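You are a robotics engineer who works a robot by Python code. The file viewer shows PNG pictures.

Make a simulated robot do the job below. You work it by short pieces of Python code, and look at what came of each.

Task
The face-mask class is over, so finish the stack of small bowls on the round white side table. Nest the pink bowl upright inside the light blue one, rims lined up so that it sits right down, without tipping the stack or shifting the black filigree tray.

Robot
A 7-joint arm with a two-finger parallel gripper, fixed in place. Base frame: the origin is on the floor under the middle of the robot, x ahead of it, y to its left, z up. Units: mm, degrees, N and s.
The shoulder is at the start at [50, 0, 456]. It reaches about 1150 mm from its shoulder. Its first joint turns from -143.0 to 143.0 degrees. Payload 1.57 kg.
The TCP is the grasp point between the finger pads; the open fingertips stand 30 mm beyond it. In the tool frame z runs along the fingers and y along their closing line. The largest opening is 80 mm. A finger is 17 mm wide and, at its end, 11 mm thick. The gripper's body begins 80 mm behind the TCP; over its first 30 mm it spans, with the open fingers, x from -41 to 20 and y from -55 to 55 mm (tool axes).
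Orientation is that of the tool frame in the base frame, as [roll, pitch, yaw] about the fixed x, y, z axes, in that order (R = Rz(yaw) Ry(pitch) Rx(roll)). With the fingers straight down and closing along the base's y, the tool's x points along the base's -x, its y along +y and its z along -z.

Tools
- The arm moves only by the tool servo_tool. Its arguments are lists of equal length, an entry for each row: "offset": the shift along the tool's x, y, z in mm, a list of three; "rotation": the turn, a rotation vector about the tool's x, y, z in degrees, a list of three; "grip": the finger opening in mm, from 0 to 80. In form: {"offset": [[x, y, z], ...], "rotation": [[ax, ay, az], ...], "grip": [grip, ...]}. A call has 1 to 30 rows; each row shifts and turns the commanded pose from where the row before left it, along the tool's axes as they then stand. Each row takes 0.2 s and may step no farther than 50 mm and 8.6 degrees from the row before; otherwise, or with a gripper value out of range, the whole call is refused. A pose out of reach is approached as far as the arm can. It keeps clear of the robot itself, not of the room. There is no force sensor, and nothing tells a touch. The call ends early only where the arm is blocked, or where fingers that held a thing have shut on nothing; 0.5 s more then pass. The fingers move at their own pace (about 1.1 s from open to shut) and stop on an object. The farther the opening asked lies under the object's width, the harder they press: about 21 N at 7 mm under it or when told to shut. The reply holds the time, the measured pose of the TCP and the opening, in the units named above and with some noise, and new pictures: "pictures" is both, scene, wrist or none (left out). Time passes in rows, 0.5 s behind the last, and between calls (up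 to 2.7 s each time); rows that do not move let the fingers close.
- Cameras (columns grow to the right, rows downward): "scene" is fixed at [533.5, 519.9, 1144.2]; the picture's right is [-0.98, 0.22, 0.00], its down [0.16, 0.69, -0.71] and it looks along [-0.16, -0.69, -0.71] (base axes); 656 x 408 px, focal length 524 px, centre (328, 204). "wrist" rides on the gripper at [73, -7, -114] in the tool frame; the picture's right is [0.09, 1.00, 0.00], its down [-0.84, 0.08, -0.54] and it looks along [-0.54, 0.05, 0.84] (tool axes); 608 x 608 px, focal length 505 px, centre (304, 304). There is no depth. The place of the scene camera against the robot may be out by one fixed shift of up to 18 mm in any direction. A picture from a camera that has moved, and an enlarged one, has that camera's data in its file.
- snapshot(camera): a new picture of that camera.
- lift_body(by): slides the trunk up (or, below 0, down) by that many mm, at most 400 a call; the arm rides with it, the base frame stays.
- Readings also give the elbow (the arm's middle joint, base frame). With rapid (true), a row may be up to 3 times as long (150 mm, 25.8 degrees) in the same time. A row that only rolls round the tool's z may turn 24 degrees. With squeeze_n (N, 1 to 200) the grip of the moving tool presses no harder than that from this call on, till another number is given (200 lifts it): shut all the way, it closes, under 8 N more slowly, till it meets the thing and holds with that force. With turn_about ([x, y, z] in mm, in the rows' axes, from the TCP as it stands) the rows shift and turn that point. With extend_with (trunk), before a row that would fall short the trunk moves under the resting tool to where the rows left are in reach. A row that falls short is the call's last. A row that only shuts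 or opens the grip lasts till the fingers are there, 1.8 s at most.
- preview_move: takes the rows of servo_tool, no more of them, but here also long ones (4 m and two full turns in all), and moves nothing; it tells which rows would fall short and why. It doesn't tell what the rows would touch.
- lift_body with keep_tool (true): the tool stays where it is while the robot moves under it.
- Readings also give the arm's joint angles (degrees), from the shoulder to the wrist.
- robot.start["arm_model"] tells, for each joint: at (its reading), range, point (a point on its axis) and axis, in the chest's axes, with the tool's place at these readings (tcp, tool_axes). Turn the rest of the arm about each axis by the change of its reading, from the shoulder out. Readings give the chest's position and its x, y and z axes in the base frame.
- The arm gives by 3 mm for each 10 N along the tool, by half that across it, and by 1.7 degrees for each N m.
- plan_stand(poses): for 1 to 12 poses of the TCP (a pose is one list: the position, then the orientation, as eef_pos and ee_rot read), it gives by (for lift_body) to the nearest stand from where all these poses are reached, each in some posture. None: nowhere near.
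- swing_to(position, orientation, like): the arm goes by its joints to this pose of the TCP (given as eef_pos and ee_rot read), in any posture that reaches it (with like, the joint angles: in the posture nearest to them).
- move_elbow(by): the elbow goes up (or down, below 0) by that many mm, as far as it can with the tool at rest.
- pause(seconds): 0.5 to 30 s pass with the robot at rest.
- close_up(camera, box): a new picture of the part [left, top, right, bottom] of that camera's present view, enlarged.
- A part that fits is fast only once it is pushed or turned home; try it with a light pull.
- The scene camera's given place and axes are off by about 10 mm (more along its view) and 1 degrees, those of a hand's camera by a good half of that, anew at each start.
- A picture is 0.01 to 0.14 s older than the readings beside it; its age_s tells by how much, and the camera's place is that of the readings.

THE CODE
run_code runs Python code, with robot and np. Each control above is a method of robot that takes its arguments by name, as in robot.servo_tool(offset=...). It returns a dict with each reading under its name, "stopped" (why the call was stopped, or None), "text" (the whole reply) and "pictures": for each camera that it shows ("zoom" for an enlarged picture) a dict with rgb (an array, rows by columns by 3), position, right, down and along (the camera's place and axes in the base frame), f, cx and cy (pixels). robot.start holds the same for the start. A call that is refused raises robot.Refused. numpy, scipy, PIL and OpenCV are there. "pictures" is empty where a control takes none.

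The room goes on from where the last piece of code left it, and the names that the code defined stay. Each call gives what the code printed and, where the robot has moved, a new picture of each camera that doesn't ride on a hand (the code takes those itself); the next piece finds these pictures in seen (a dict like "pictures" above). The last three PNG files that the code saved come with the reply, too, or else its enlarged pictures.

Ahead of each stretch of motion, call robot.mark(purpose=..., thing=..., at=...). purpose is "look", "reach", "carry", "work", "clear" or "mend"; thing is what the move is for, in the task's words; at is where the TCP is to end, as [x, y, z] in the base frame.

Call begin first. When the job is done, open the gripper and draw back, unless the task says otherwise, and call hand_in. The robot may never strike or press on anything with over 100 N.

Request:
begin()

```text
The code runs in /workdir/runs/start0.
t: 0.0
eef_pos: [383.4, -162.8, 786.3]
ee_rot: [180.0, 0.0, 180.0]
opening: 80.2
joint angles: [30.3, 0.0, -2.5, 19.6, 5.2, 33.9, -29.3]
elbow: [174.0, -48.7, 1063.9]
trunk travel left (down, up): [-176.0, 34.0]
chest position: [-0.0, 0.0, 540.8]
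chest axes: [[1.0, 0.0, -0.0005], [0.0, 1.0, -0.0005], [0.0005, 0.0005, 1.0]]
at 0 s; pictures: scene
```

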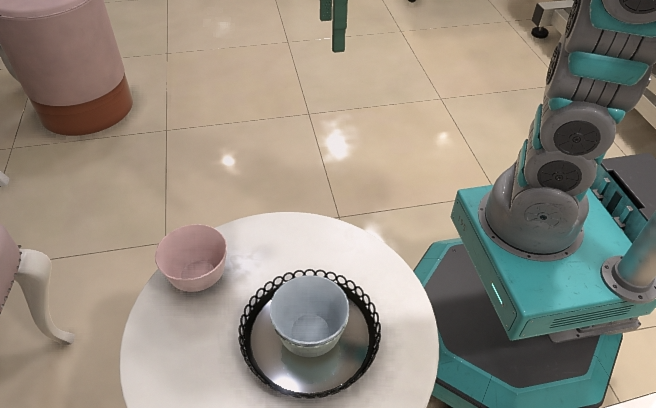

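```python
from PIL import Image
import json
print(robot.start.keys())
print(robot.start['arm_model'])
s=robot.snapshot(camera='scene'); S0=s['pictures']['scene']
print({k:v for k,v in S0.items() if k!='rgb'})
w=robot.snapshot(camera='wrist'); W0=w['pictures']['wrist']
print({k:v for k,v in W0.items() if k!='rgb'})
Image.fromarray(W0['rgb']).save('w0.png')
z=robot.close_up(camera='scene',box=[140,210,244,314]); Zp=z['pictures']['zoom']
print({k:v for k,v in Zp.items() if k!='rgb'},Zp['rgb'].shape)
Image.fromarray(Zp['rgb']).save('zp.png')
z=robot.close_up(camera='scene',box=[230,255,390,408]); Zb=z['pictures']['zoom']
print({k:v for k,v in Zb.items() if k!='rgb'},Zb['rgb'].shape)
Image.fromarray(Zb['rgb']).save('zb.png')
```

```text
dict_keys(['stopped', 'text', 't', 'eef_pos', 'ee_rot', 'opening', 'joint angles', 'elbow', 'trunk travel left (down, up)', 'chest position', 'chest axes', 'pictures', 'arm_model'])
{'at': [30.32, -0.05, -2.54, 19.61, 5.19, 33.88, -29.31], 'range': [[-141.0, 141.0], [-24.0, 37.0], [-36.0, 36.0], [-17.0, 37.0], [-164.0, 164.0], [-39.0, 39.0], [-172.0, 172.0]], 'point': [[49.8, -0.2, -84.7], [49.5, -0.2, 144.2], [50.7, 2.6, 288.1], [173.9, -45.7, 520.3], [235.3, -80.2, 534.8], [382.4, -162.6, 460.6], [382.4, -162.6, 400.6]], 'axis': [[0.0005, 0.0005, -1.0], [1.5147, 2.5896, 0.002], [1.7264, -1.0098, 0.0052], [2.0125, 3.4389, -0.3517], [0.8541, -0.4792, 0.202], [1.4675, 2.6165, 0.0018], [0.0005, 0.0004, -1.0]], 'slides': [False, False, False, False, False, False, False], 'tcp': [382.5, -162.5, 245.6], 'tool_axes': [[-1.0, -0.0004, -0.0005], [-0.0004, 1.0, 0.0004], [0.0005, 0.0004, -1.0]]}
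{'position': array([ 533.5,  519.9, 1144.2]), 'right': array([-0.9753,  0.2208,  0.    ]), 'down': array([ 0.1565,  0.6913, -0.7055]), 'along': array([-0.1557, -0.6881, -0.7087]), 'f': 524.0, 'cx': 328.0, 'cy': 204.0, 'age_s': 0.137}
{'position': array([ 310. , -168.8,  901.4]), 'right': array([-9.290e-02,  9.957e-01,  8.000e-04]), 'down': array([0.8357, 0.0775, 0.5437]), 'along': array([ 0.5413,  0.0512, -0.8393]), 'f': 505.2, 'cx': 304.0, 'cy': 304.0, 'age_s': 0.112}
{'position': array([ 533.5,  519.9, 1144.2]), 'right': array([-0.9753,  0.2208,  0.    ]), 'down': array([ 0.1565,  0.6913, -0.7055]), 'along': array([-0.1557, -0.6881, -0.7087]), 'f': 2055.6, 'cx': 861.5, 'cy': -23.5, 'age_s': 0.137} (408, 656, 3)
{'position': array([ 533.5,  519.9, 1144.2]), 'right': array([-0.9753,  0.2208,  0.    ]), 'down': array([ 0.1565,  0.6913, -0.7055]), 'along': array([-0.1557, -0.6881, -0.7087]), 'f': 1397.3, 'cx': 376.0, 'cy': -136.0, 'age_s': 0.137} (408, 656, 3)
at 0 s; pictures: w0.png, zp.png, zb.png
```

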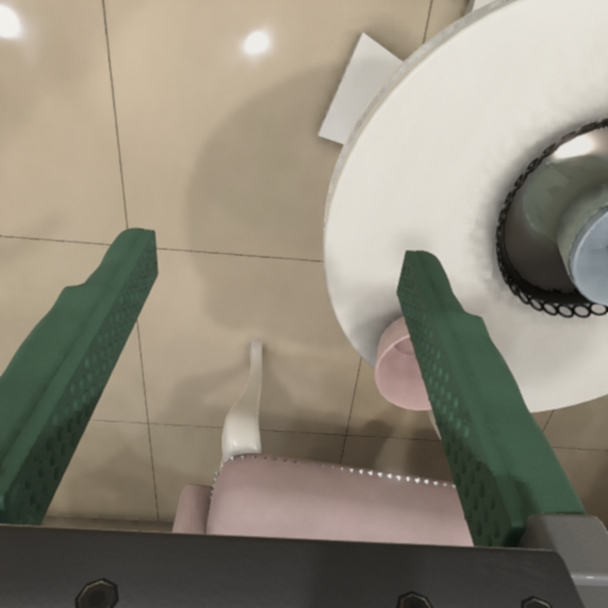

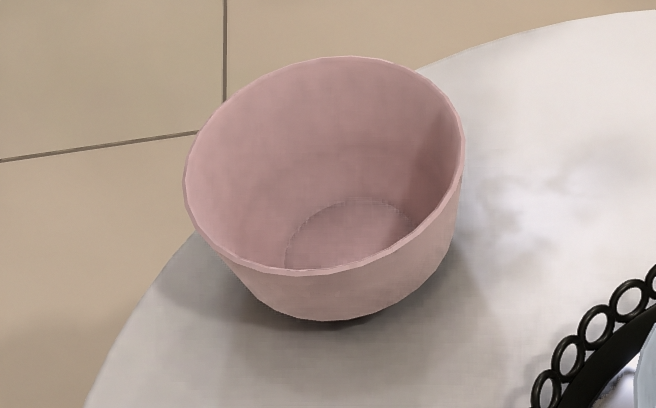

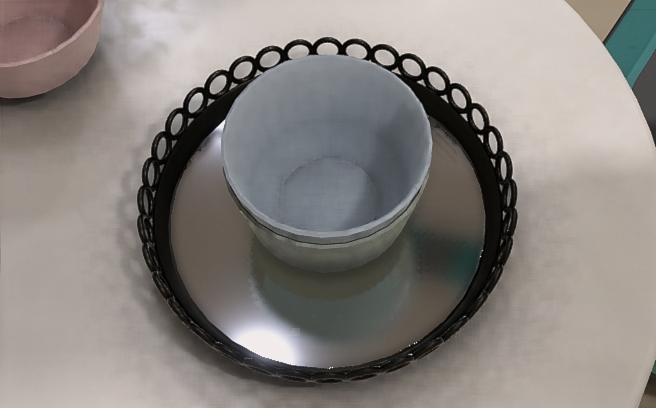

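```python
def info(P): return {k:v for k,v in P.items() if k!='rgb'}
z=robot.close_up(camera='scene',box=[255,268,365,364]); Zb2=z['pictures']['zoom']; print(info(Zb2))
Image.fromarray(Zb2['rgb']).resize((1312,816),Image.LANCZOS).save('zb2.png')
z=robot.close_up(camera='scene',box=[145,220,240,296]); Zp2=z['pictures']['zoom']; print(info(Zp2))
Image.fromarray(Zp2['rgb']).resize((1312,816),Image.LANCZOS).save('zp2.png')
z=robot.close_up(camera='wrist',box=[308,120,608,420]); Zw=z['pictures']['zoom']; print(info(Zw))
Image.fromarray(Zw['rgb']).resize((1216,1216),Image.LANCZOS).save('zw.png')
```

```text
{'position': array([ 533.5,  519.9, 1144.2]), 'right': array([-0.9753,  0.2208,  0.    ]), 'down': array([ 0.1565,  0.6913, -0.7055]), 'along': array([-0.1557, -0.6881, -0.7087]), 'f': 2226.9, 'cx': 404.5, 'cy': -272.0, 'age_s': 0.137}
{'position': array([ 533.5,  519.9, 1144.2]), 'right': array([-0.9753,  0.2208,  0.    ]), 'down': array([ 0.1565,  0.6913, -0.7055]), 'along': array([-0.1557, -0.6881, -0.7087]), 'f': 2812.9, 'cx': 1055.4, 'cy': -85.9, 'age_s': 0.137}
{'position': array([ 310. , -168.8,  901.4]), 'right': array([-9.290e-02,  9.957e-01,  8.000e-04]), 'down': array([0.8357, 0.0775, 0.5437]), 'along': array([ 0.5413,  0.0512, -0.8393]), 'f': 1024.0, 'cx': -8.1, 'cy': 372.9, 'age_s': 0.112}
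at 0 s; pictures: zb2.png, zp2.png, zw.png
```

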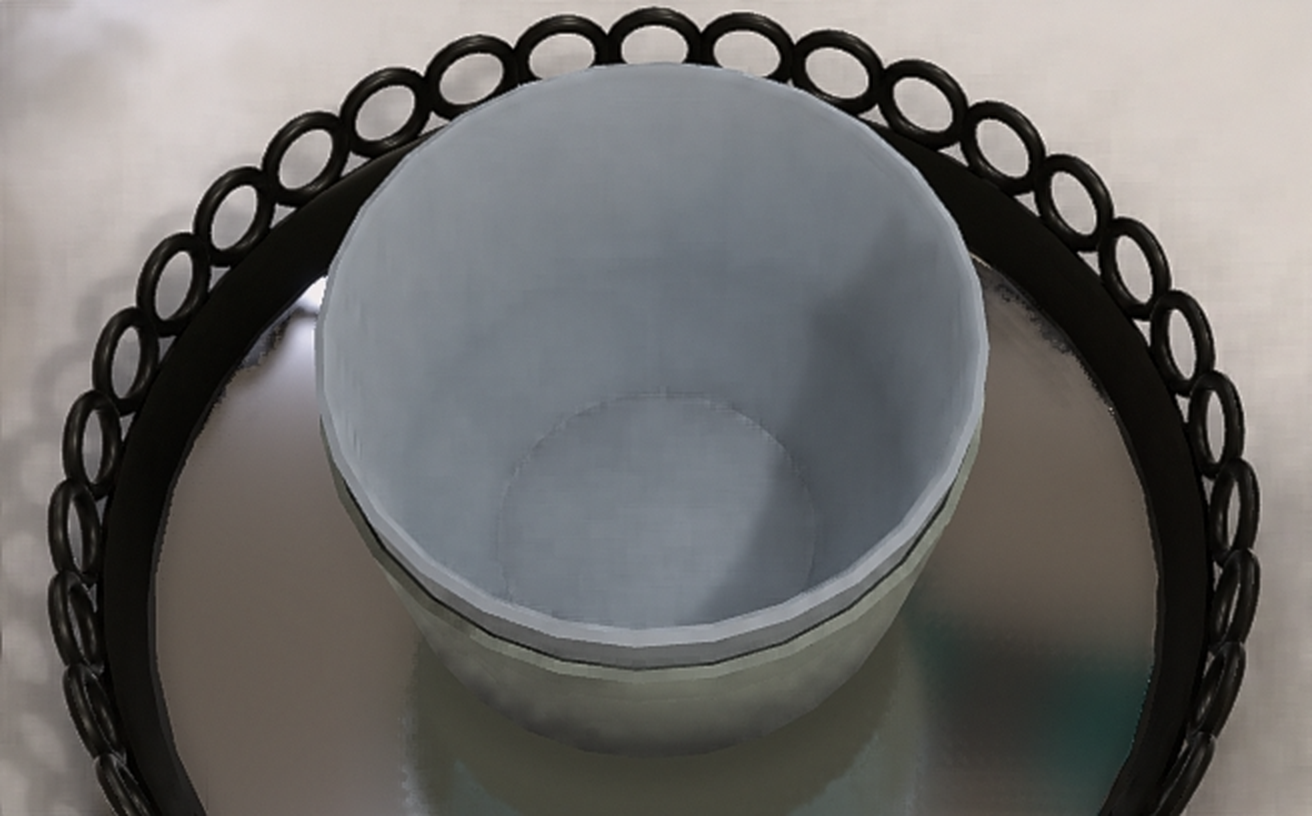

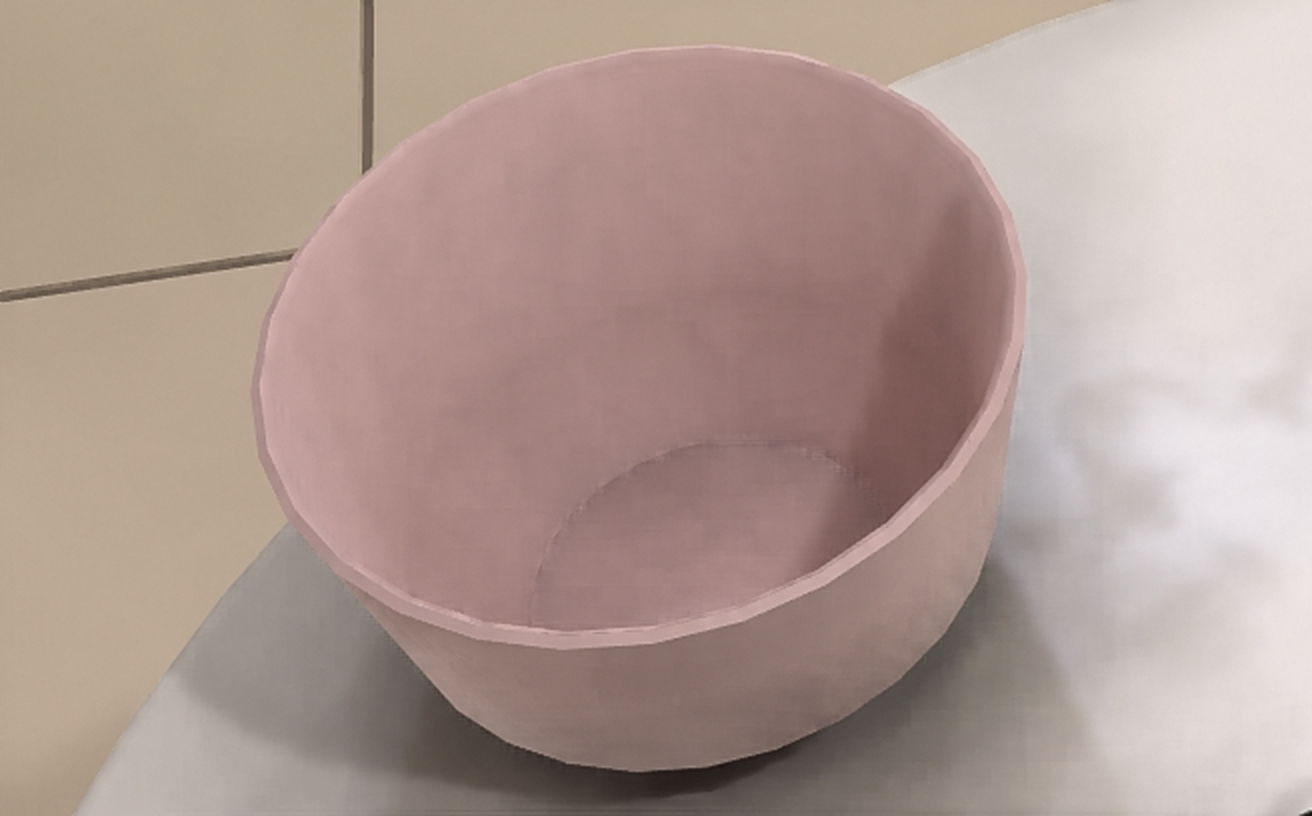

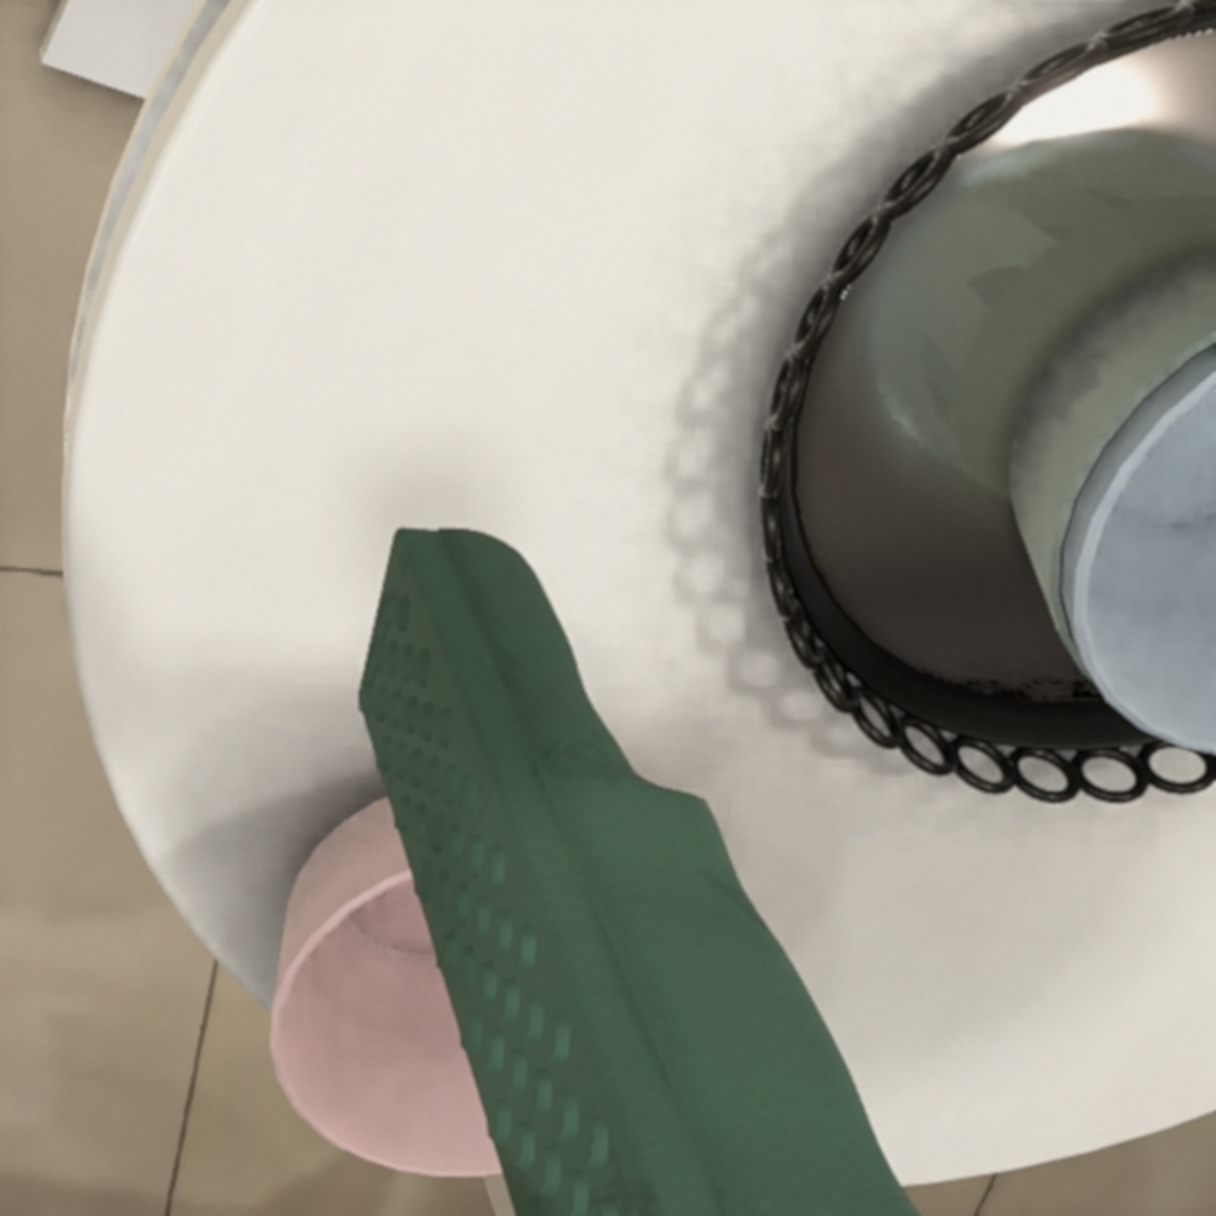

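```python
from scipy.optimize import least_squares
from scipy.spatial.transform import Rotation as Rot
def rays(P,uv):
    uv=np.atleast_2d(np.array(uv,float))
    return P['along'][None]+((uv[:,0:1]-P['cx'])/P['f'])*P['right'][None]+((uv[:,1:2]-P['cy'])/P['f'])*P['down'][None]
def onz(P,uv,z):
    d=rays(P,uv); t=(z-P['position'][2])/d[:,2]
    return P['position'][None]+d*t[:,None]
def proj(P,X):
    X=np.atleast_2d(X)-P['position']; a=X@P['along']
    return np.c_[P['cx']+P['f']*(X@P['right'])/a,P['cy']+P['f']*(X@P['down'])/a]
def circ(p):
    A=np.c_[2*p[:,:2],np.ones(len(p))]; b=(p[:,:2]**2).sum(1)
    s=np.linalg.lstsq(A,b,rcond=None)[0]; r=np.sqrt(s[2]+s[0]**2+s[1]**2)
    return s[:2],r,np.linalg.norm(p[:,:2]-s[:2],axis=1)-r
ps=np.array([(710,45),(800,57),(880,82),(940,120),(985,165),(1015,220),(1026,275),(1022,345),(1000,410),(955,480),(895,537),(830,585),(745,620),(660,641),(565,648),(480,640),(400,613),(340,573),(288,520),(260,460),(251,390),(262,325),(295,258),(340,200),(400,145),(470,100),(550,68),(630,50)])/2
bs=np.array([(660,62),(740,70),(810,92),(880,135),(935,195),(975,265),(989,345),(980,415),(950,480),(900,547),(820,605),(720,640),(640,645),(570,640),(490,613),(420,570),(360,500),(325,420),(315,345),(328,270),(365,205),(410,152),(460,115),(520,86),(590,68)])/2
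pw=np.array([(412,870),(370,886),(330,915),(295,957),(275,1000),(271,1040),(282,1085),(315,1130),(360,1158),(420,1174),(495,1174)])/2
bw=np.array([(1214,372),(1170,410),(1130,460),(1095,520),(1075,580),(1075,640),(1095,690),(1140,728),(1180,745),(1214,752)])/2
np.set_printoptions(precision=2,suppress=True,linewidth=160)
for nm,a,PA,b in (('pink',ps,Zp2,pw),('blue',bs,Zb2,bw)):
    for z in (440,460,480,500,520,540,560):
        c,r,e=circ(onz(PA,a,z)); c2,r2,e2=circ(onz(Zw,b,z))
        print(nm,z,c,round(r,1),round(e.std(),2),'|',c2,round(r2,1),round(e2.std(),2))
    print(e)
```

```text
pink 440 [ 636.41 -103.86] 62.6 0.68 | [690.54  14.74] 62.6 0.3
pink 460 [633.49 -86.14] 60.9 0.66 | [674.04   6.79] 59.9 0.29
pink 480 [630.57 -68.43] 59.1 0.64 | [657.55  -1.17] 57.2 0.28
pink 500 [627.64 -50.71] 57.3 0.62 | [641.05  -9.13] 54.5 0.26
pink 520 [624.72 -33.  ] 55.5 0.6 | [624.56 -17.08] 51.8 0.25
pink 540 [621.8  -15.28] 53.7 0.58 | [608.06 -25.04] 49.0 0.24
pink 560 [618.88   2.43] 52.0 0.56 | [591.57 -32.99] 46.3 0.22
[ 0.59 -0.09 -0.11 -0.48 -0.52 -0.6  -0.79 -0.61 -0.3   0.13  0.25  1.05  0.71  0.56  0.36  0.37 -0.   -0.6  -0.53 -0.66 -0.59 -0.41 -0.47 -0.28  0.26  0.87
  0.95  0.86]
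blue 440 [458.57  55.82] 63.4 0.62 | [515.  194.2] 64.6 0.54
blue 460 [460.69  69.  ] 61.6 0.6 | [506.11 178.46] 61.8 0.51
blue 480 [462.82  82.18] 59.8 0.58 | [497.23 162.73] 59.0 0.49
blue 500 [464.95  95.36] 58.0 0.56 | [488.34 146.99] 56.2 0.47
blue 520 [467.08 108.54] 56.2 0.55 | [479.45 131.26] 53.4 0.44
blue 540 [469.21 121.72] 54.4 0.53 | [470.57 115.52] 50.6 0.42
blue 560 [471.33 134.9 ] 52.6 0.51 | [461.68  99.79] 47.8 0.4
[ 0.36  0.38  0.32 -0.16 -0.84 -0.49 -0.45 -0.31 -0.48  0.17  0.6   0.8   0.41  0.67  0.23 -0.06 -0.83 -1.04 -0.62 -0.09 -0.28  0.27  0.46  0.55  0.37]
at 0 s; pictures: none, as the robot has not moved
```

```python
knee=np.array([(455,710),(510,745),(570,765),(640,771),(715,767),(780,748),(840,718),(895,680),(945,635),(980,575)])/2
bot=np.array([(530,615),(540,565),(570,510),(620,470),(680,445),(740,438),(800,447),(850,470),(885,505)])/2
c0,r0,_=circ(onz(Zp2,ps,528))
for nm,a in (('knee',knee),('bot',bot)):
    f=lambda q: np.linalg.norm(onz(Zp2,a,q[0])[:,:2]-c0,axis=1)-q[1]
    s=least_squares(f,[490,40]); print(nm,s.x,s.fun, r0)
z=robot.close_up(camera='wrist',box=[80,200,200,320]); ZL=z['pictures']['zoom']; print(info(ZL)); print(z['text'])
z=robot.close_up(camera='wrist',box=[360,220,480,340]); ZR=z['pictures']['zoom']; print(info(ZR))
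Image.fromarray(np.hstack([ZL['rgb'],ZR['rgb']])).save('f.png')
z=robot.close_up(camera='scene',box=[290,0,380,68]); ZF=z['pictures']['zoom']; print(info(ZF))
Image.fromarray(ZF['rgb']).resize((1312,816),Image.LANCZOS).save('zf.png')
print(w['text'])
```

```text
knee [484.02  44.13] [ 0.09  0.11  0.17 -0.07  0.4   0.14 -0.32 -0.45  0.13 -0.21] 54.80391930753426
bot [470.87  26.85] [ 0.06 -0.34  0.29  0.29  0.2  -0.18 -0.44 -0.19  0.32] 54.80391930753426
{'position': array([ 310. , -168.8,  901.4]), 'right': array([-0.09,  1.  ,  0.  ]), 'down': array([0.84, 0.08, 0.54]), 'along': array([ 0.54,  0.05, -0.84]), 'f': 2559.9, 'cx': 1134.9, 'cy': 526.9, 'age_s': 0.112}
5.07 times; it has an f, cx and cy of its own
{'position': array([ 310. , -168.8,  901.4]), 'right': array([-0.09,  1.  ,  0.  ]), 'down': array([0.84, 0.08, 0.54]), 'along': array([ 0.54,  0.05, -0.84]), 'f': 2559.9, 'cx': -283.7, 'cy': 425.6, 'age_s': 0.112}
{'position': array([ 533.5,  519.9, 1144.2]), 'right': array([-0.98,  0.22,  0.  ]), 'down': array([ 0.16,  0.69, -0.71]), 'along': array([-0.16, -0.69, -0.71]), 'f': 3143.9, 'cx': 286.0, 'cy': 1224.0, 'age_s': 0.137}
taken
at 0 s; pictures: f.png, zf.png
```

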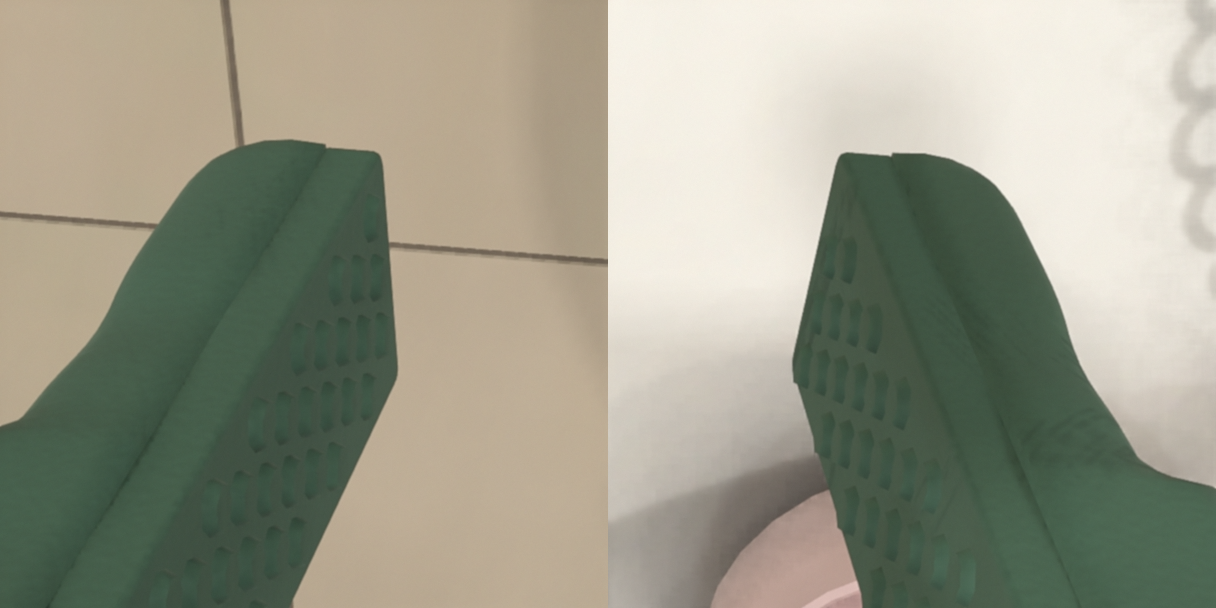

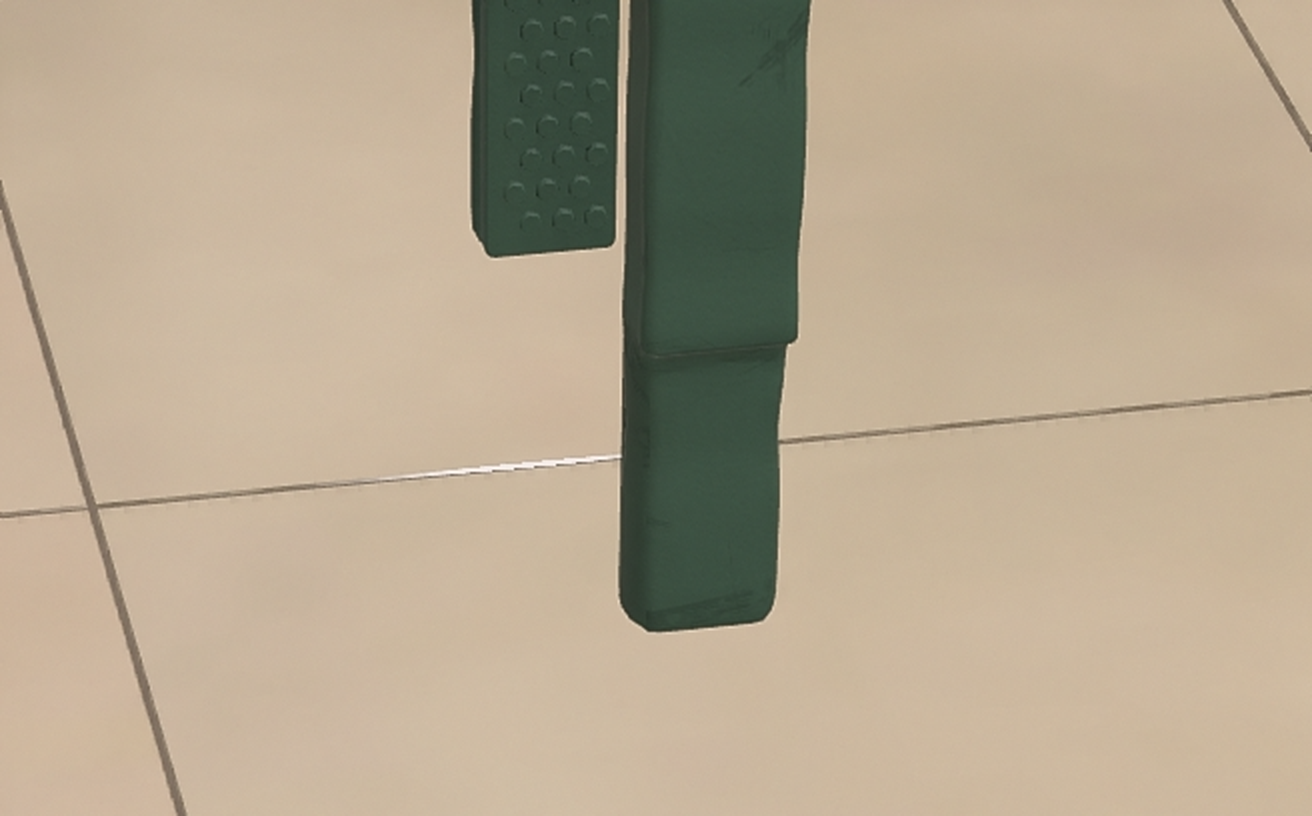

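```python
def Rm(rpy): return Rot.from_euler('xyz',rpy,degrees=True).as_matrix()
p0=np.array(robot.start['eef_pos']); R0=Rm(robot.start['ee_rot'])
print(robot.start['eef_pos'],robot.start['ee_rot'])
print('cam in tool',R0.T@(W0['position']-p0), R0.T@W0['right'],R0.T@W0['down'],R0.T@W0['along'])
for P,y in ((ZL,-40),(ZR,40)):
    print(proj(P,[p0+R0@np.array([x,y,30]) for x in (7.5,-7.5)]))
print('seen L (381,152),(398,375); R (231,152),(184,368)')
for y in (-40,40,48): print(2*proj(ZF,[p0+R0@np.array([x,y,30]) for x in (7.5,-7.5)]))
for P,uv in ((ZL,[(381,152),(398,375)]),(ZR,[(231,152),(184,368)])):
    print((onz(P,uv,p0[2]-30)-p0)@R0)

def rows(pa,Ra,way,ga,step=35,rstep=6):
    """way: list of (pos,R,grip[,n]) -> rows"""
    off=[];rot=[];gr=[]
    p=np.array(pa,float);R=Ra.copy();g=ga
    for wpt in way:
        pb,Rb,gb=np.array(wpt[0],float),wpt[1],wpt[2]
        rv=Rot.from_matrix(R.T@Rb).as_rotvec()
        n=wpt[3] if len(wpt)>3 else max(1,int(np.ceil(np.linalg.norm(pb-p)/step)),int(np.ceil(np.degrees(np.linalg.norm(rv))/rstep)))
        ps_,Rs_,gs_=p.copy(),R.copy(),g
        for i in range(1,n+1):
            t=i/n
            pn=ps_+(pb-ps_)*t; Rn=Rs_@Rot.from_rotvec(rv*t).as_matrix()
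            off.append((R.T@(pn-p)).tolist()); rot.append(np.degrees(Rot.from_matrix(R.T@Rn).as_rotvec()).tolist()); gr.append(float(gs_+(gb-gs_)*t))
            p,R=pn,Rn
        g=gb
    return dict(offset=off,rotation=rot,grip=gr)
def ease(pa,Ra,ga,pb,Rb,gb,n):
    rv=Rot.from_matrix(Ra.T@Rb).as_rotvec(); out=[]
    for i in range(1,n+1):
        t=0.5-0.5*np.cos(np.pi*i/n)
        out.append((np.array(pa)+(np.array(pb)-np.array(pa))*t,Ra@Rot.from_rotvec(rv*t).as_matrix(),ga+(gb-ga)*t,1))
    return out
Rdown=Rm([180,0,180])
Rg=Rot.from_euler('x',13,degrees=True).as_matrix()@Rdown
print(Rg)
rimpt=np.array([620,-22-53,528.])
pg=rimpt-Rg[:,2]*18
ppre=pg-Rg[:,2]*55
pb=np.array([471,120-53,541.])-Rg[:,2]*18
print(pg,ppre,pb)
r=rows(p0,R0,[(ppre,Rg,30,3),(pg,Rg,30,1),(pg+[0,0,100],Rg,30,1),(pb+[0,0,90],Rg,30,2),(pb,Rg,30,1)],80)
print(robot.preview_move(**r)['text'])
```

```text
[383.4, -162.8, 786.3] [180.0, 0.0, 180.0]
cam in tool [  73.4   -6.  -115.1] [ 0.09  1.   -0.  ] [-0.84  0.08 -0.54] [-0.54  0.05  0.84]
[[475.79  92.01]
 [486.69 309.43]]
[[350.05 101.17]
 [298.17 307.95]]
seen L (381,152),(398,375); R (231,152),(184,368)
[[525.71 470.24]
 [409.78 483.01]]
[[672.03 792.31]
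 [547.93 807.04]]
[[687.86 827.16]
 [562.88 842.12]]
[[  2.95 -46.    30.  ]
 [-12.89 -45.95  30.  ]]
[[  3.33  33.32  30.  ]
 [-12.76  33.43  30.  ]]
[[-1.    0.    0.  ]
 [ 0.    0.97  0.22]
 [ 0.    0.22 -0.97]]
[620.   -79.05 545.54] [620.   -91.42 599.13] [471.    62.95 558.54]
every row is in reach
at 0 s; pictures: scene
```

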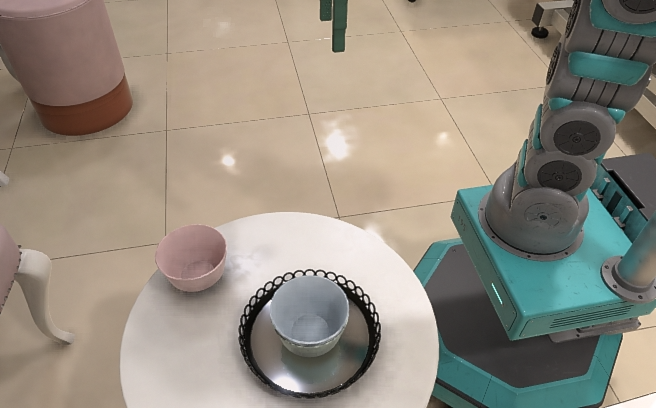

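```python
# nominal wrist camera in tool frame
Cw=np.c_[R0.T@W0['right'],R0.T@W0['down'],R0.T@W0['along']]; u,_,vt=np.linalg.svd(Cw); Cw=u@vt
tw=np.array([73,-7,-114.])
def toolof(P):
    R=np.c_[P['right'],P['down'],P['along']]@Cw.T
    return P['position']-R@tw,R
print(toolof(W0)[0],p0)
def corr(P,cam,q):
    Q={k:P[k] for k in ('f','cx','cy')}
    A=np.c_[P['right'],P['down'],P['along']]
    if cam=='s':
        Q['position']=P['position']+q[0:3]; A=A@Rot.from_rotvec(np.radians(q[3:6])).as_matrix()
    else:
        p,R=toolof(P); Q['position']=P['position']+R@q[6:9]; A=A@Rot.from_rotvec(np.radians(q[9:12])).as_matrix()
    Q['right'],Q['down'],Q['along']=A.T
    return Q
circs=[('pink','s',Zp2,ps),('blue','s',Zb2,bs),('pink','w',Zw,pw),('blue','w',Zw,bw)]
pt0,Rt0=toolof(W0)
tips=[('w',ZL,pt0,Rt0,(1,-40.1),(381,152)),('w',ZL,pt0,Rt0,(-1,-40.1),(398,375)),('w',ZR,pt0,Rt0,(1,40.1),(231,152)),('w',ZR,pt0,Rt0,(-1,40.1),(184,368)),
      ('s',ZF,pt0,Rt0,(1,-40.1),(615/2,246/2)),('s',ZF,pt0,Rt0,(-1,-40.1),(490/2,258/2))]
def res(q):
    r=[q[0:3]/12,q[3:6]/0.8,q[6:9]/4.5,q[9:12]/0.5,[(q[19]-8)/0.5]]
    for nm,cam,P,uv in circs:
        c=q[12:15] if nm=='pink' else q[15:18]
        X=onz(corr(P,cam,q),uv,c[2]); r.append((np.linalg.norm(X[:,:2]-c[:2],axis=1)-q[18])/(0.8 if cam=='s' else 0.5)*min(1,np.sqrt(10/len(uv))))
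    for cam,P,p,R,(sx,y),uv in tips:
        X=p+R@np.array([sx*q[19],y,30]); Q=corr(P,cam,q)
        d=(X-Q['position'])@Q['along']
        r.append((proj(Q,X)[0]-uv)*d/P['f']/(1.0 if cam=='s' else 0.3))
    return np.concatenate(r)
q0=np.r_[np.zeros(12),630,-10,510,480,135,515,54,8]
def solve(q0):
    s=least_squares(res,q0); sd=np.sqrt(np.diag(np.linalg.inv(s.jac.T@s.jac)))
    print('cost',s.cost); print('scene',s.x[:6],'wrist',s.x[6:12]); print('pink',s.x[12:15],sd[12:15],'blue',s.x[15:18],sd[15:18],'r',s.x[18:],sd[18:])
    return s.x
q=solve(q0)
```

```text
[ 383.  -161.8  787.4] [ 383.4 -162.8  786.3]
cost 11.623007229118578
scene [ 1.48  4.68 -5.58 -1.3  -0.29 -1.2 ] wrist [ 6.52  6.53 -2.25 -0.23  0.21  0.22]
pink [631.05  -2.86 510.22] [3.73 2.73 3.31] blue [474.18 140.06 524.7 ] [2.68 3.71 3.82] r [54.    8.06] [0.68 0.16]
at 0 s; pictures: none, as the robot has not moved
```

```python
rimpt=np.array([q[12],q[13]-52.7,q[14]])
ppre=rimpt-Rg[:,2]*(30+35)
robot.mark(purpose='reach',thing='pink bowl',at=ppre.tolist())
m=robot.servo_tool(**rows(p0,R0,ease(p0,R0,80,ppre,Rg,28,12),80),pictures='both')
print(m['text'],ppre)
cmd_p,cmd_R=ppre.copy(),Rg.copy()
W1=robot.snapshot(camera='wrist')['pictures']['wrist']
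Image.fromarray(W1['rgb']).resize((1216,1216),Image.LANCZOS).save('w1.png')
Z1=robot.close_up(camera='scene',box=[120,170,260,300])['pictures']['zoom']
Image.fromarray(Z1['rgb']).resize((1312,816),Image.LANCZOS).save('z1.png')
m1=m
```

```text
t: 2.9
eef_pos: [631.1, -67.7, 573.3]
ee_rot: [167.2, 0.0, -179.9]
opening: 28.5
joint angles: [17.4, 12.3, -3.1, 16.2, 17.7, 27.1, -17.0]
elbow: [414.1, -78.7, 922.0]
joints allow a turn about the tool's z of: [190.0, -160.0]
trunk travel left (down, up): [-176.0, 34.0]
chest position: [1.6, 0.4, 541.6]
chest axes: [[1.0, 0.0, -0.0022], [0.0, 1.0, -0.0004], [0.0022, 0.0004, 1.0]] [631.05 -70.18 573.55]
at 3 s; pictures: scene, w1.png, z1.png
```

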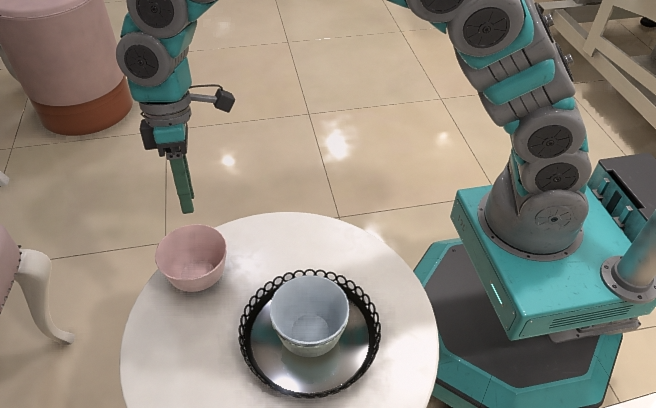

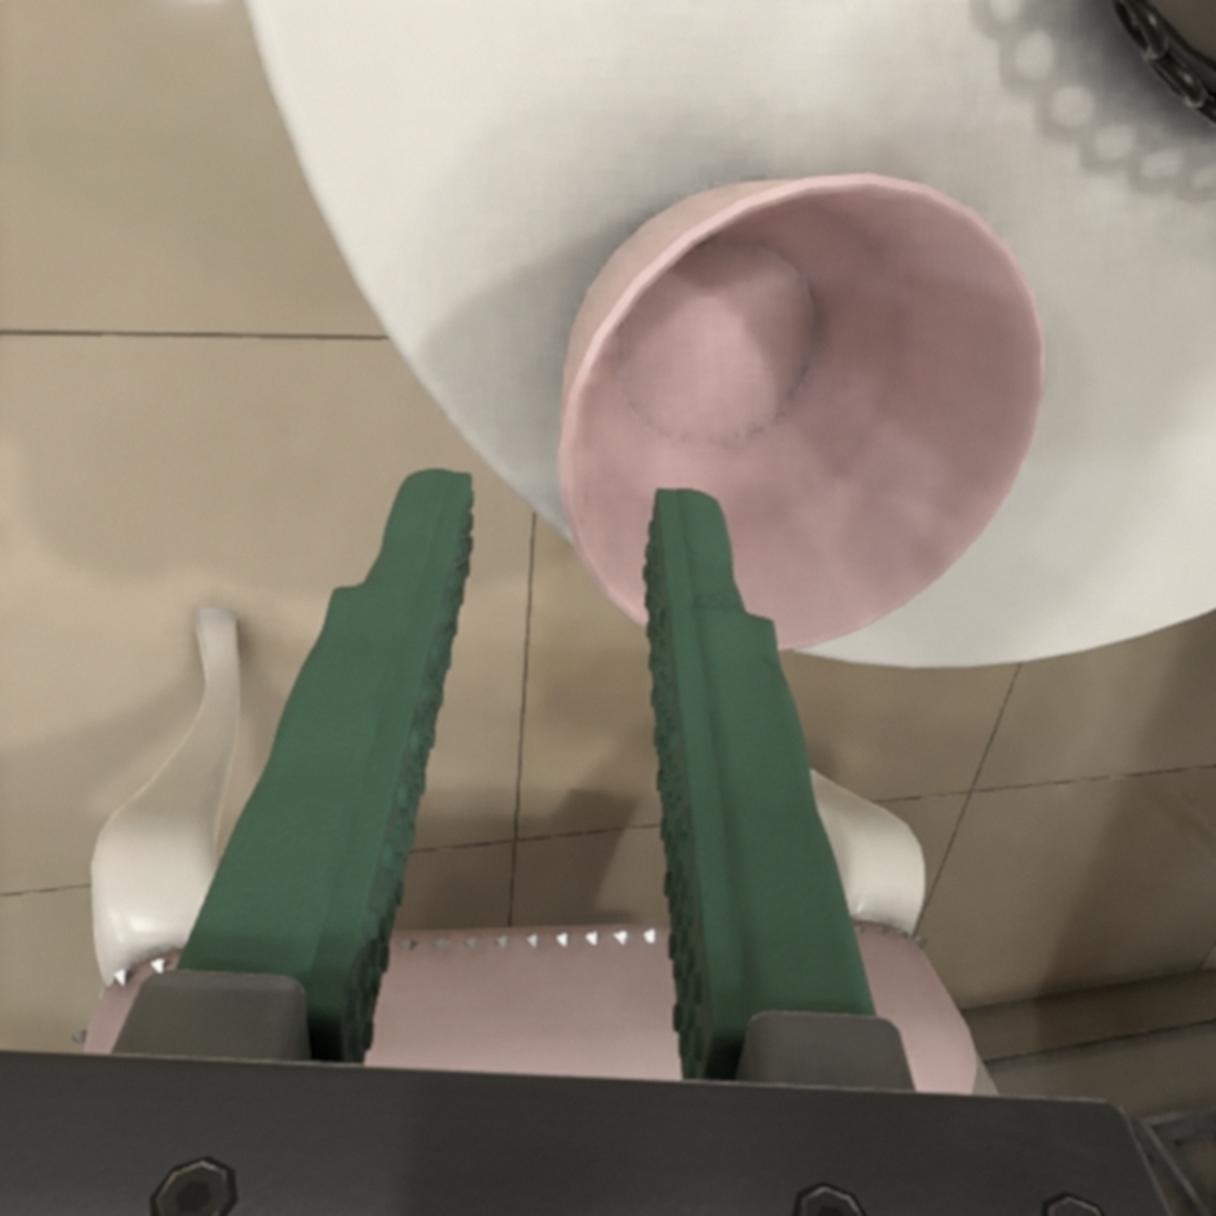

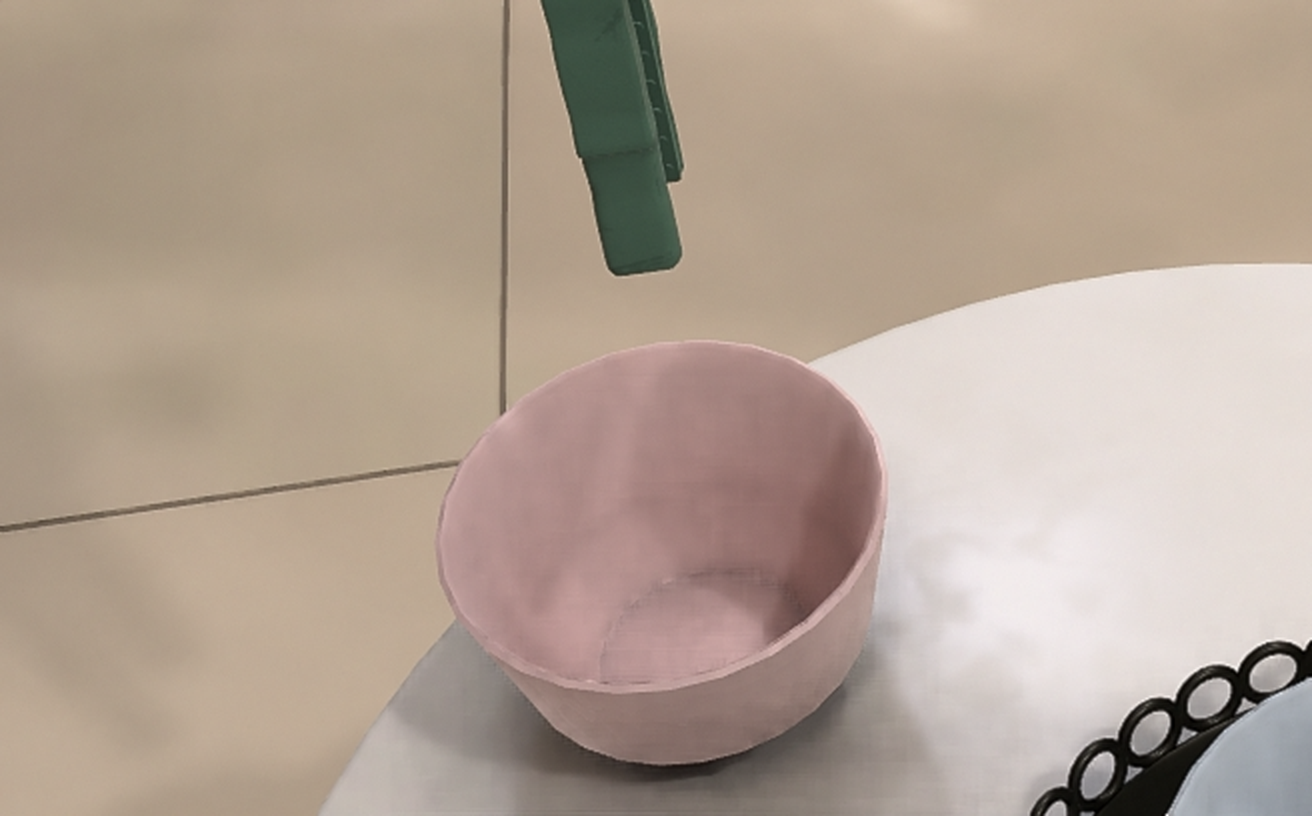

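```python
def avgpose(n=10):
    ps_=[];Rs=[]
    for i in range(n):
        P=robot.snapshot(camera='wrist')['pictures']['wrist']; p,R=toolof(P); ps_.append(p); Rs.append(R)
    ps_=np.array(ps_); print('pose',ps_.mean(0),ps_.std(0))
    R=Rot.from_matrix(Rs).mean(); print(R.as_euler('xyz',degrees=True))
    return ps_.mean(0),R.as_matrix()
pa1,Ra1=avgpose(6)
Zw1=robot.close_up(camera='wrist',box=[265,70,535,340])['pictures']['zoom']
Image.fromarray(Zw1['rgb']).resize((1216,1216),Image.LANCZOS).save('zw1.png')
ZF1=robot.close_up(camera='scene',box=[150,170,230,238])['pictures']['zoom']
Image.fromarray(ZF1['rgb']).resize((1312,816),Image.LANCZOS).save('zf1.png')
```

```text
pose [630.01 -68.71 573.46] [0. 0. 0.]
[167.17  -0.11 179.96]
at 3 s; pictures: zw1.png, zf1.png
```

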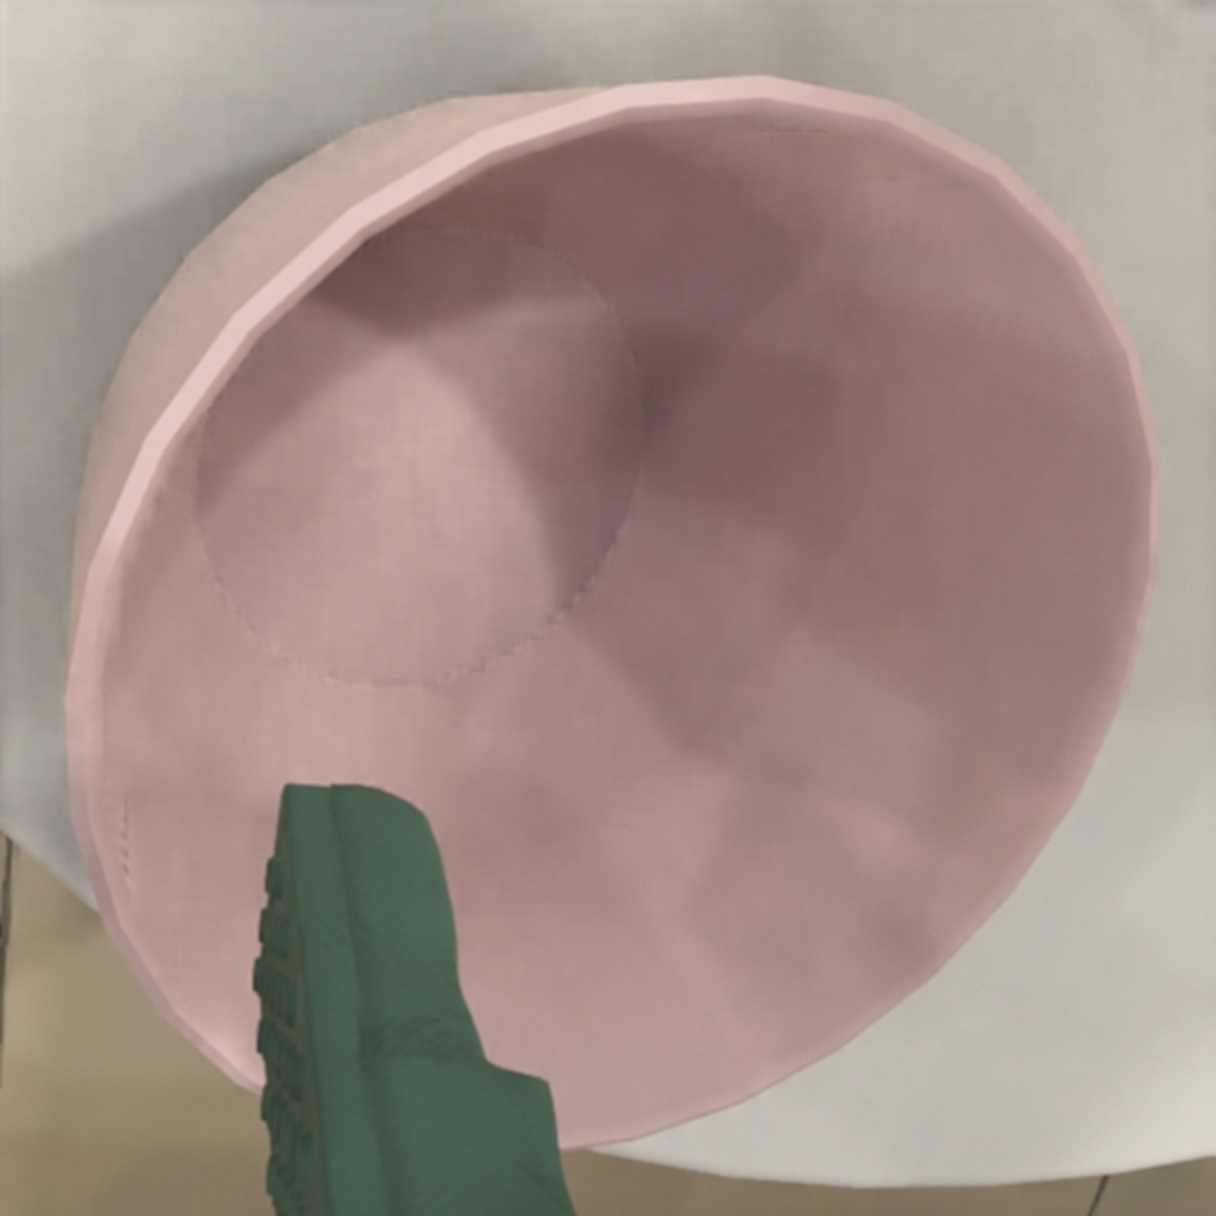

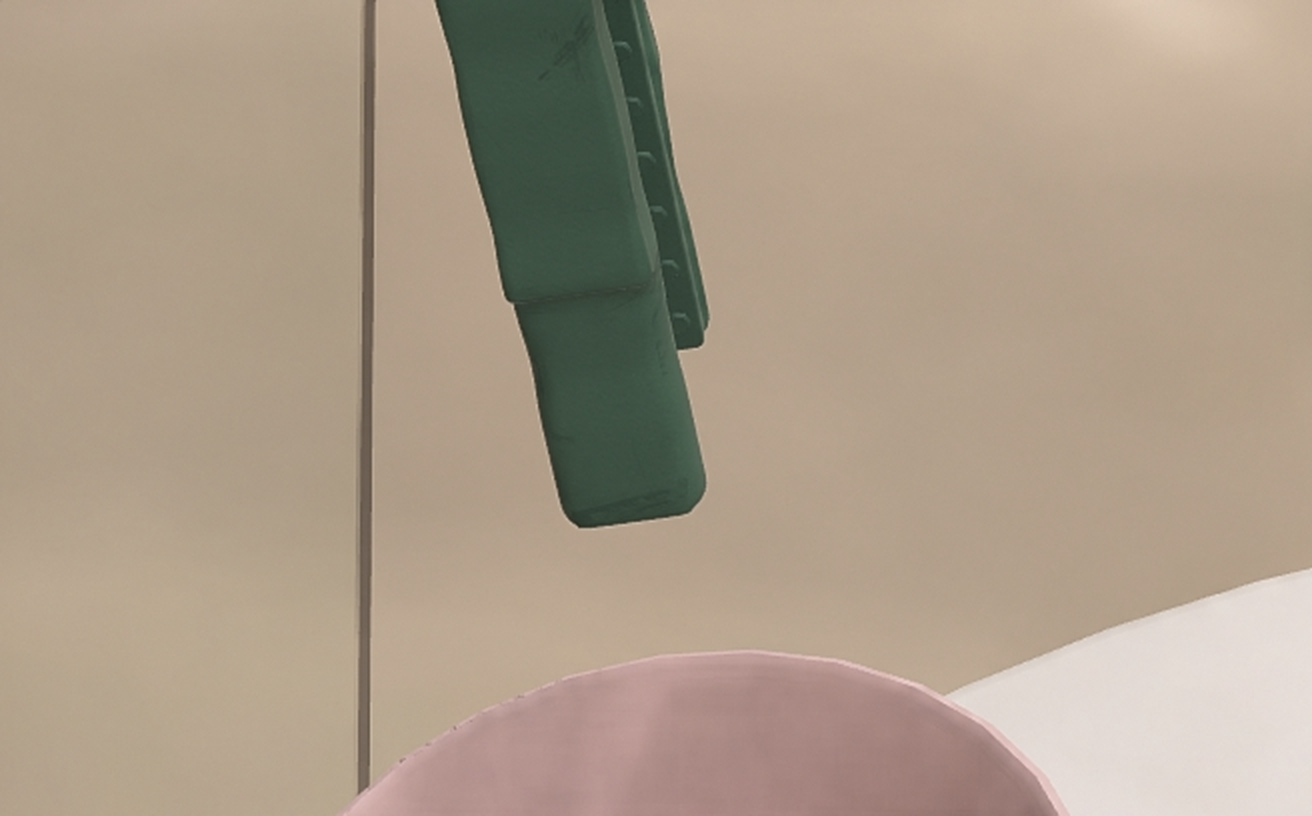

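```python
pw1=np.array([(762,75),(890,101),(995,158),(1075,240),(1130,342),(1158,458),(1156,570),(1129,685),(1080,792),(1015,890),(935,976),(843,1046),(742,1102),(635,1138),(245,1088),(165,1015),(105,925),(72,820),(65,700),(90,570),(147,437),(234,315),(348,209),(480,133),(620,87)])/2
circs.append(('pink','w',Zw1,pw1))
tips.append(('s',ZF1,pa1,Ra1,(1,-14.25),(704/2,346/2)))
tips.append(('w',Zw1,pa1,Ra1,(1,14.25),(285/2,784/2)))
q=solve(q)
X=onz(corr(Zw1,'w',q),pw1,q[14]); c,r_,e=circ(X); print(c,r_,e)
print(np.degrees(np.arctan2(X[:,1]-c[1],X[:,0]-c[0])))
Q=corr(Zw1,'w',q)
botw=np.array([(430,230),(510,237),(570,262),(610,310),(640,400),(635,490),(605,570),(550,625),(480,665),(400,684),(320,676),(245,630),(205,560),(198,470)])/2
kneew=np.array([(445,100),(360,126),(265,183),(190,255),(132,340),(95,430)])/2
for nm,a in (('knee',kneew),('bot',botw)):
    f=lambda u: np.linalg.norm(onz(Q,a,u[0])[:,:2]-c,axis=1)-u[1]
    s=least_squares(f,[470,40]); print(nm,s.x,s.fun)
Qs=corr(Zp2,'s',q); c0,r0,e=circ(onz(Qs,ps,q[14])); print(c0,r0,e.std())
for nm,a in (('knee',knee),('bot',bot)):
    f=lambda u: np.linalg.norm(onz(Qs,a,u[0])[:,:2]-c0,axis=1)-u[1]
    s=least_squares(f,[470,40]); print(nm,s.x)
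inner=np.array([(760,98),(622,110),(487,155),(360,232),(250,332),(165,452),(110,578),(88,705),(885,122),(1145,462)])/2
print(np.linalg.norm(onz(Q,inner,q[14])[:,:2]-c,axis=1))
Qb=corr(Zb2,'s',q); cb,rb,e=circ(onz(Qb,bs,q[17])); print(cb,rb)
green=np.array([(385,573),(460,632),(555,672),(645,682),(725,672),(815,637),(890,578)])/2
bnear=np.array([(900,547),(820,605),(720,640),(640,645),(570,640),(490,613),(420,570)])/2
for a in (green,bnear):
    s=least_squares(lambda u: np.linalg.norm(onz(Qb,a,u[0])[:,:2]-cb,axis=1)-rb,[510]); print(s.x,s.fun)
```

```text
cost 16.55557819538857
scene [ 7.87 15.42  1.21 -1.38  0.01 -1.31] wrist [ 6.33  5.96 -2.85 -0.08  0.37  0.22]
pink [634.87   0.17 504.2 ] [0.48 0.5  0.92] blue [475.62 145.23 519.35] [0.75 0.95 1.32] r [54.72  8.07] [0.22 0.15]
[634.87   0.19] 54.57256786201566 [ 0.11  0.06 -0.08 -0.26 -0.28 -0.03  0.09  0.16  0.06  0.15  0.19 -0.04 -0.02 -0.23  0.04 -0.18 -0.    0.    0.06 -0.01  0.04  0.06  0.13 -0.03 -0.01]
[-179.95  167.18  154.58  141.9   128.77  115.23  102.8    89.92   77.26   64.57   51.84   39.11   26.09   12.93  -37.25  -51.07  -64.31  -76.96  -89.72
 -102.63 -115.72 -128.52 -141.45 -154.18 -166.92]
knee [459.85  44.77] [ 0.04  0.17  0.08 -0.03 -0.1  -0.16]
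bot [442.71  27.42] [-0.09 -0.1   0.35 -0.13 -0.43 -0.1   0.8   0.1  -0.39 -0.41  0.01  0.34  0.2  -0.16]
[634.8    0.02] 54.935462052908335 0.23289975007482375
knee [459.86  45.23]
bot [443.37  27.5 ]
[52.92 52.76 52.66 52.52 52.6  52.56 52.62 52.5  53.02 53.22]
[475.6  145.27] 54.975766671935894
[508.31] [ 0.61  0.37  0.58  0.37  0.01 -0.61 -1.54]
[518.94] [-0.26 -0.04  0.12 -0.2   0.24  0.05  0.03]
at 3 s; pictures: none, as the robot has not moved
```

```python
rimpt=np.array([q[12],q[13]-53.0,q[14]])
pg=rimpt-Ra1[:,2]*(30-14)
robot.mark(purpose='reach',thing='pink bowl',at=pg.tolist())
m=robot.servo_tool(**rows(pa1,Ra1,ease(pa1,Ra1,20,pg,Ra1,20,5),20),pictures='wrist')
print(m['text'],pg); W2=m['pictures']['wrist']; pa2,Ra2=toolof(W2); print(pa2)
Zw2=robot.close_up(camera='wrist',box=[220,90,600,470])['pictures']['zoom']
def overlay(P,cam,cs,fn,sc=2):
    import cv2
    im=np.array(Image.fromarray(P['rgb']).resize((P['rgb'].shape[1]*sc,P['rgb'].shape[0]*sc),Image.LANCZOS))
    Q=corr(P,cam,q)
    for X,col in cs:
        for u,v in proj(Q,X)*sc: cv2.circle(im,(int(round(u)),int(round(v))),2,col,-1)
    Image.fromarray(im).save(fn)
def ring(c,r,R=np.eye(3),n=28):
    a=np.arange(n)*2*np.pi/n
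    return np.array(c)+(np.c_[np.cos(a),np.sin(a),0*a]*r)@R.T
overlay(Zw2,'w',[(ring(q[12:15],54.6),(255,0,0))],'zw2.png')
ZF2=robot.close_up(camera='scene',box=[145,200,240,296])['pictures']['zoom']
overlay(ZF2,'s',[(ring(q[12:15],54.6),(255,0,0))],'zf2.png')
```

```text
t: 5.0
eef_pos: [635.8, -57.5, 519.6]
ee_rot: [167.3, 0.0, -179.9]
opening: 20.3
joint angles: [15.8, 13.2, -3.2, 17.7, 18.3, 24.3, -17.9]
elbow: [432.1, -76.4, 893.6]
joints allow a turn about the tool's z of: [190.0, -160.0]
trunk travel left (down, up): [-176.0, 34.0]
chest position: [1.6, 0.4, 541.6]
chest axes: [[1.0, 0.0, -0.0023], [0.0, 1.0, -0.0004], [0.0023, 0.0004, 1.0]] [634.9  -56.39 519.81]
[634.36 -57.43 520.44]
at 5 s; pictures: scene, zw2.png, zf2.png
```

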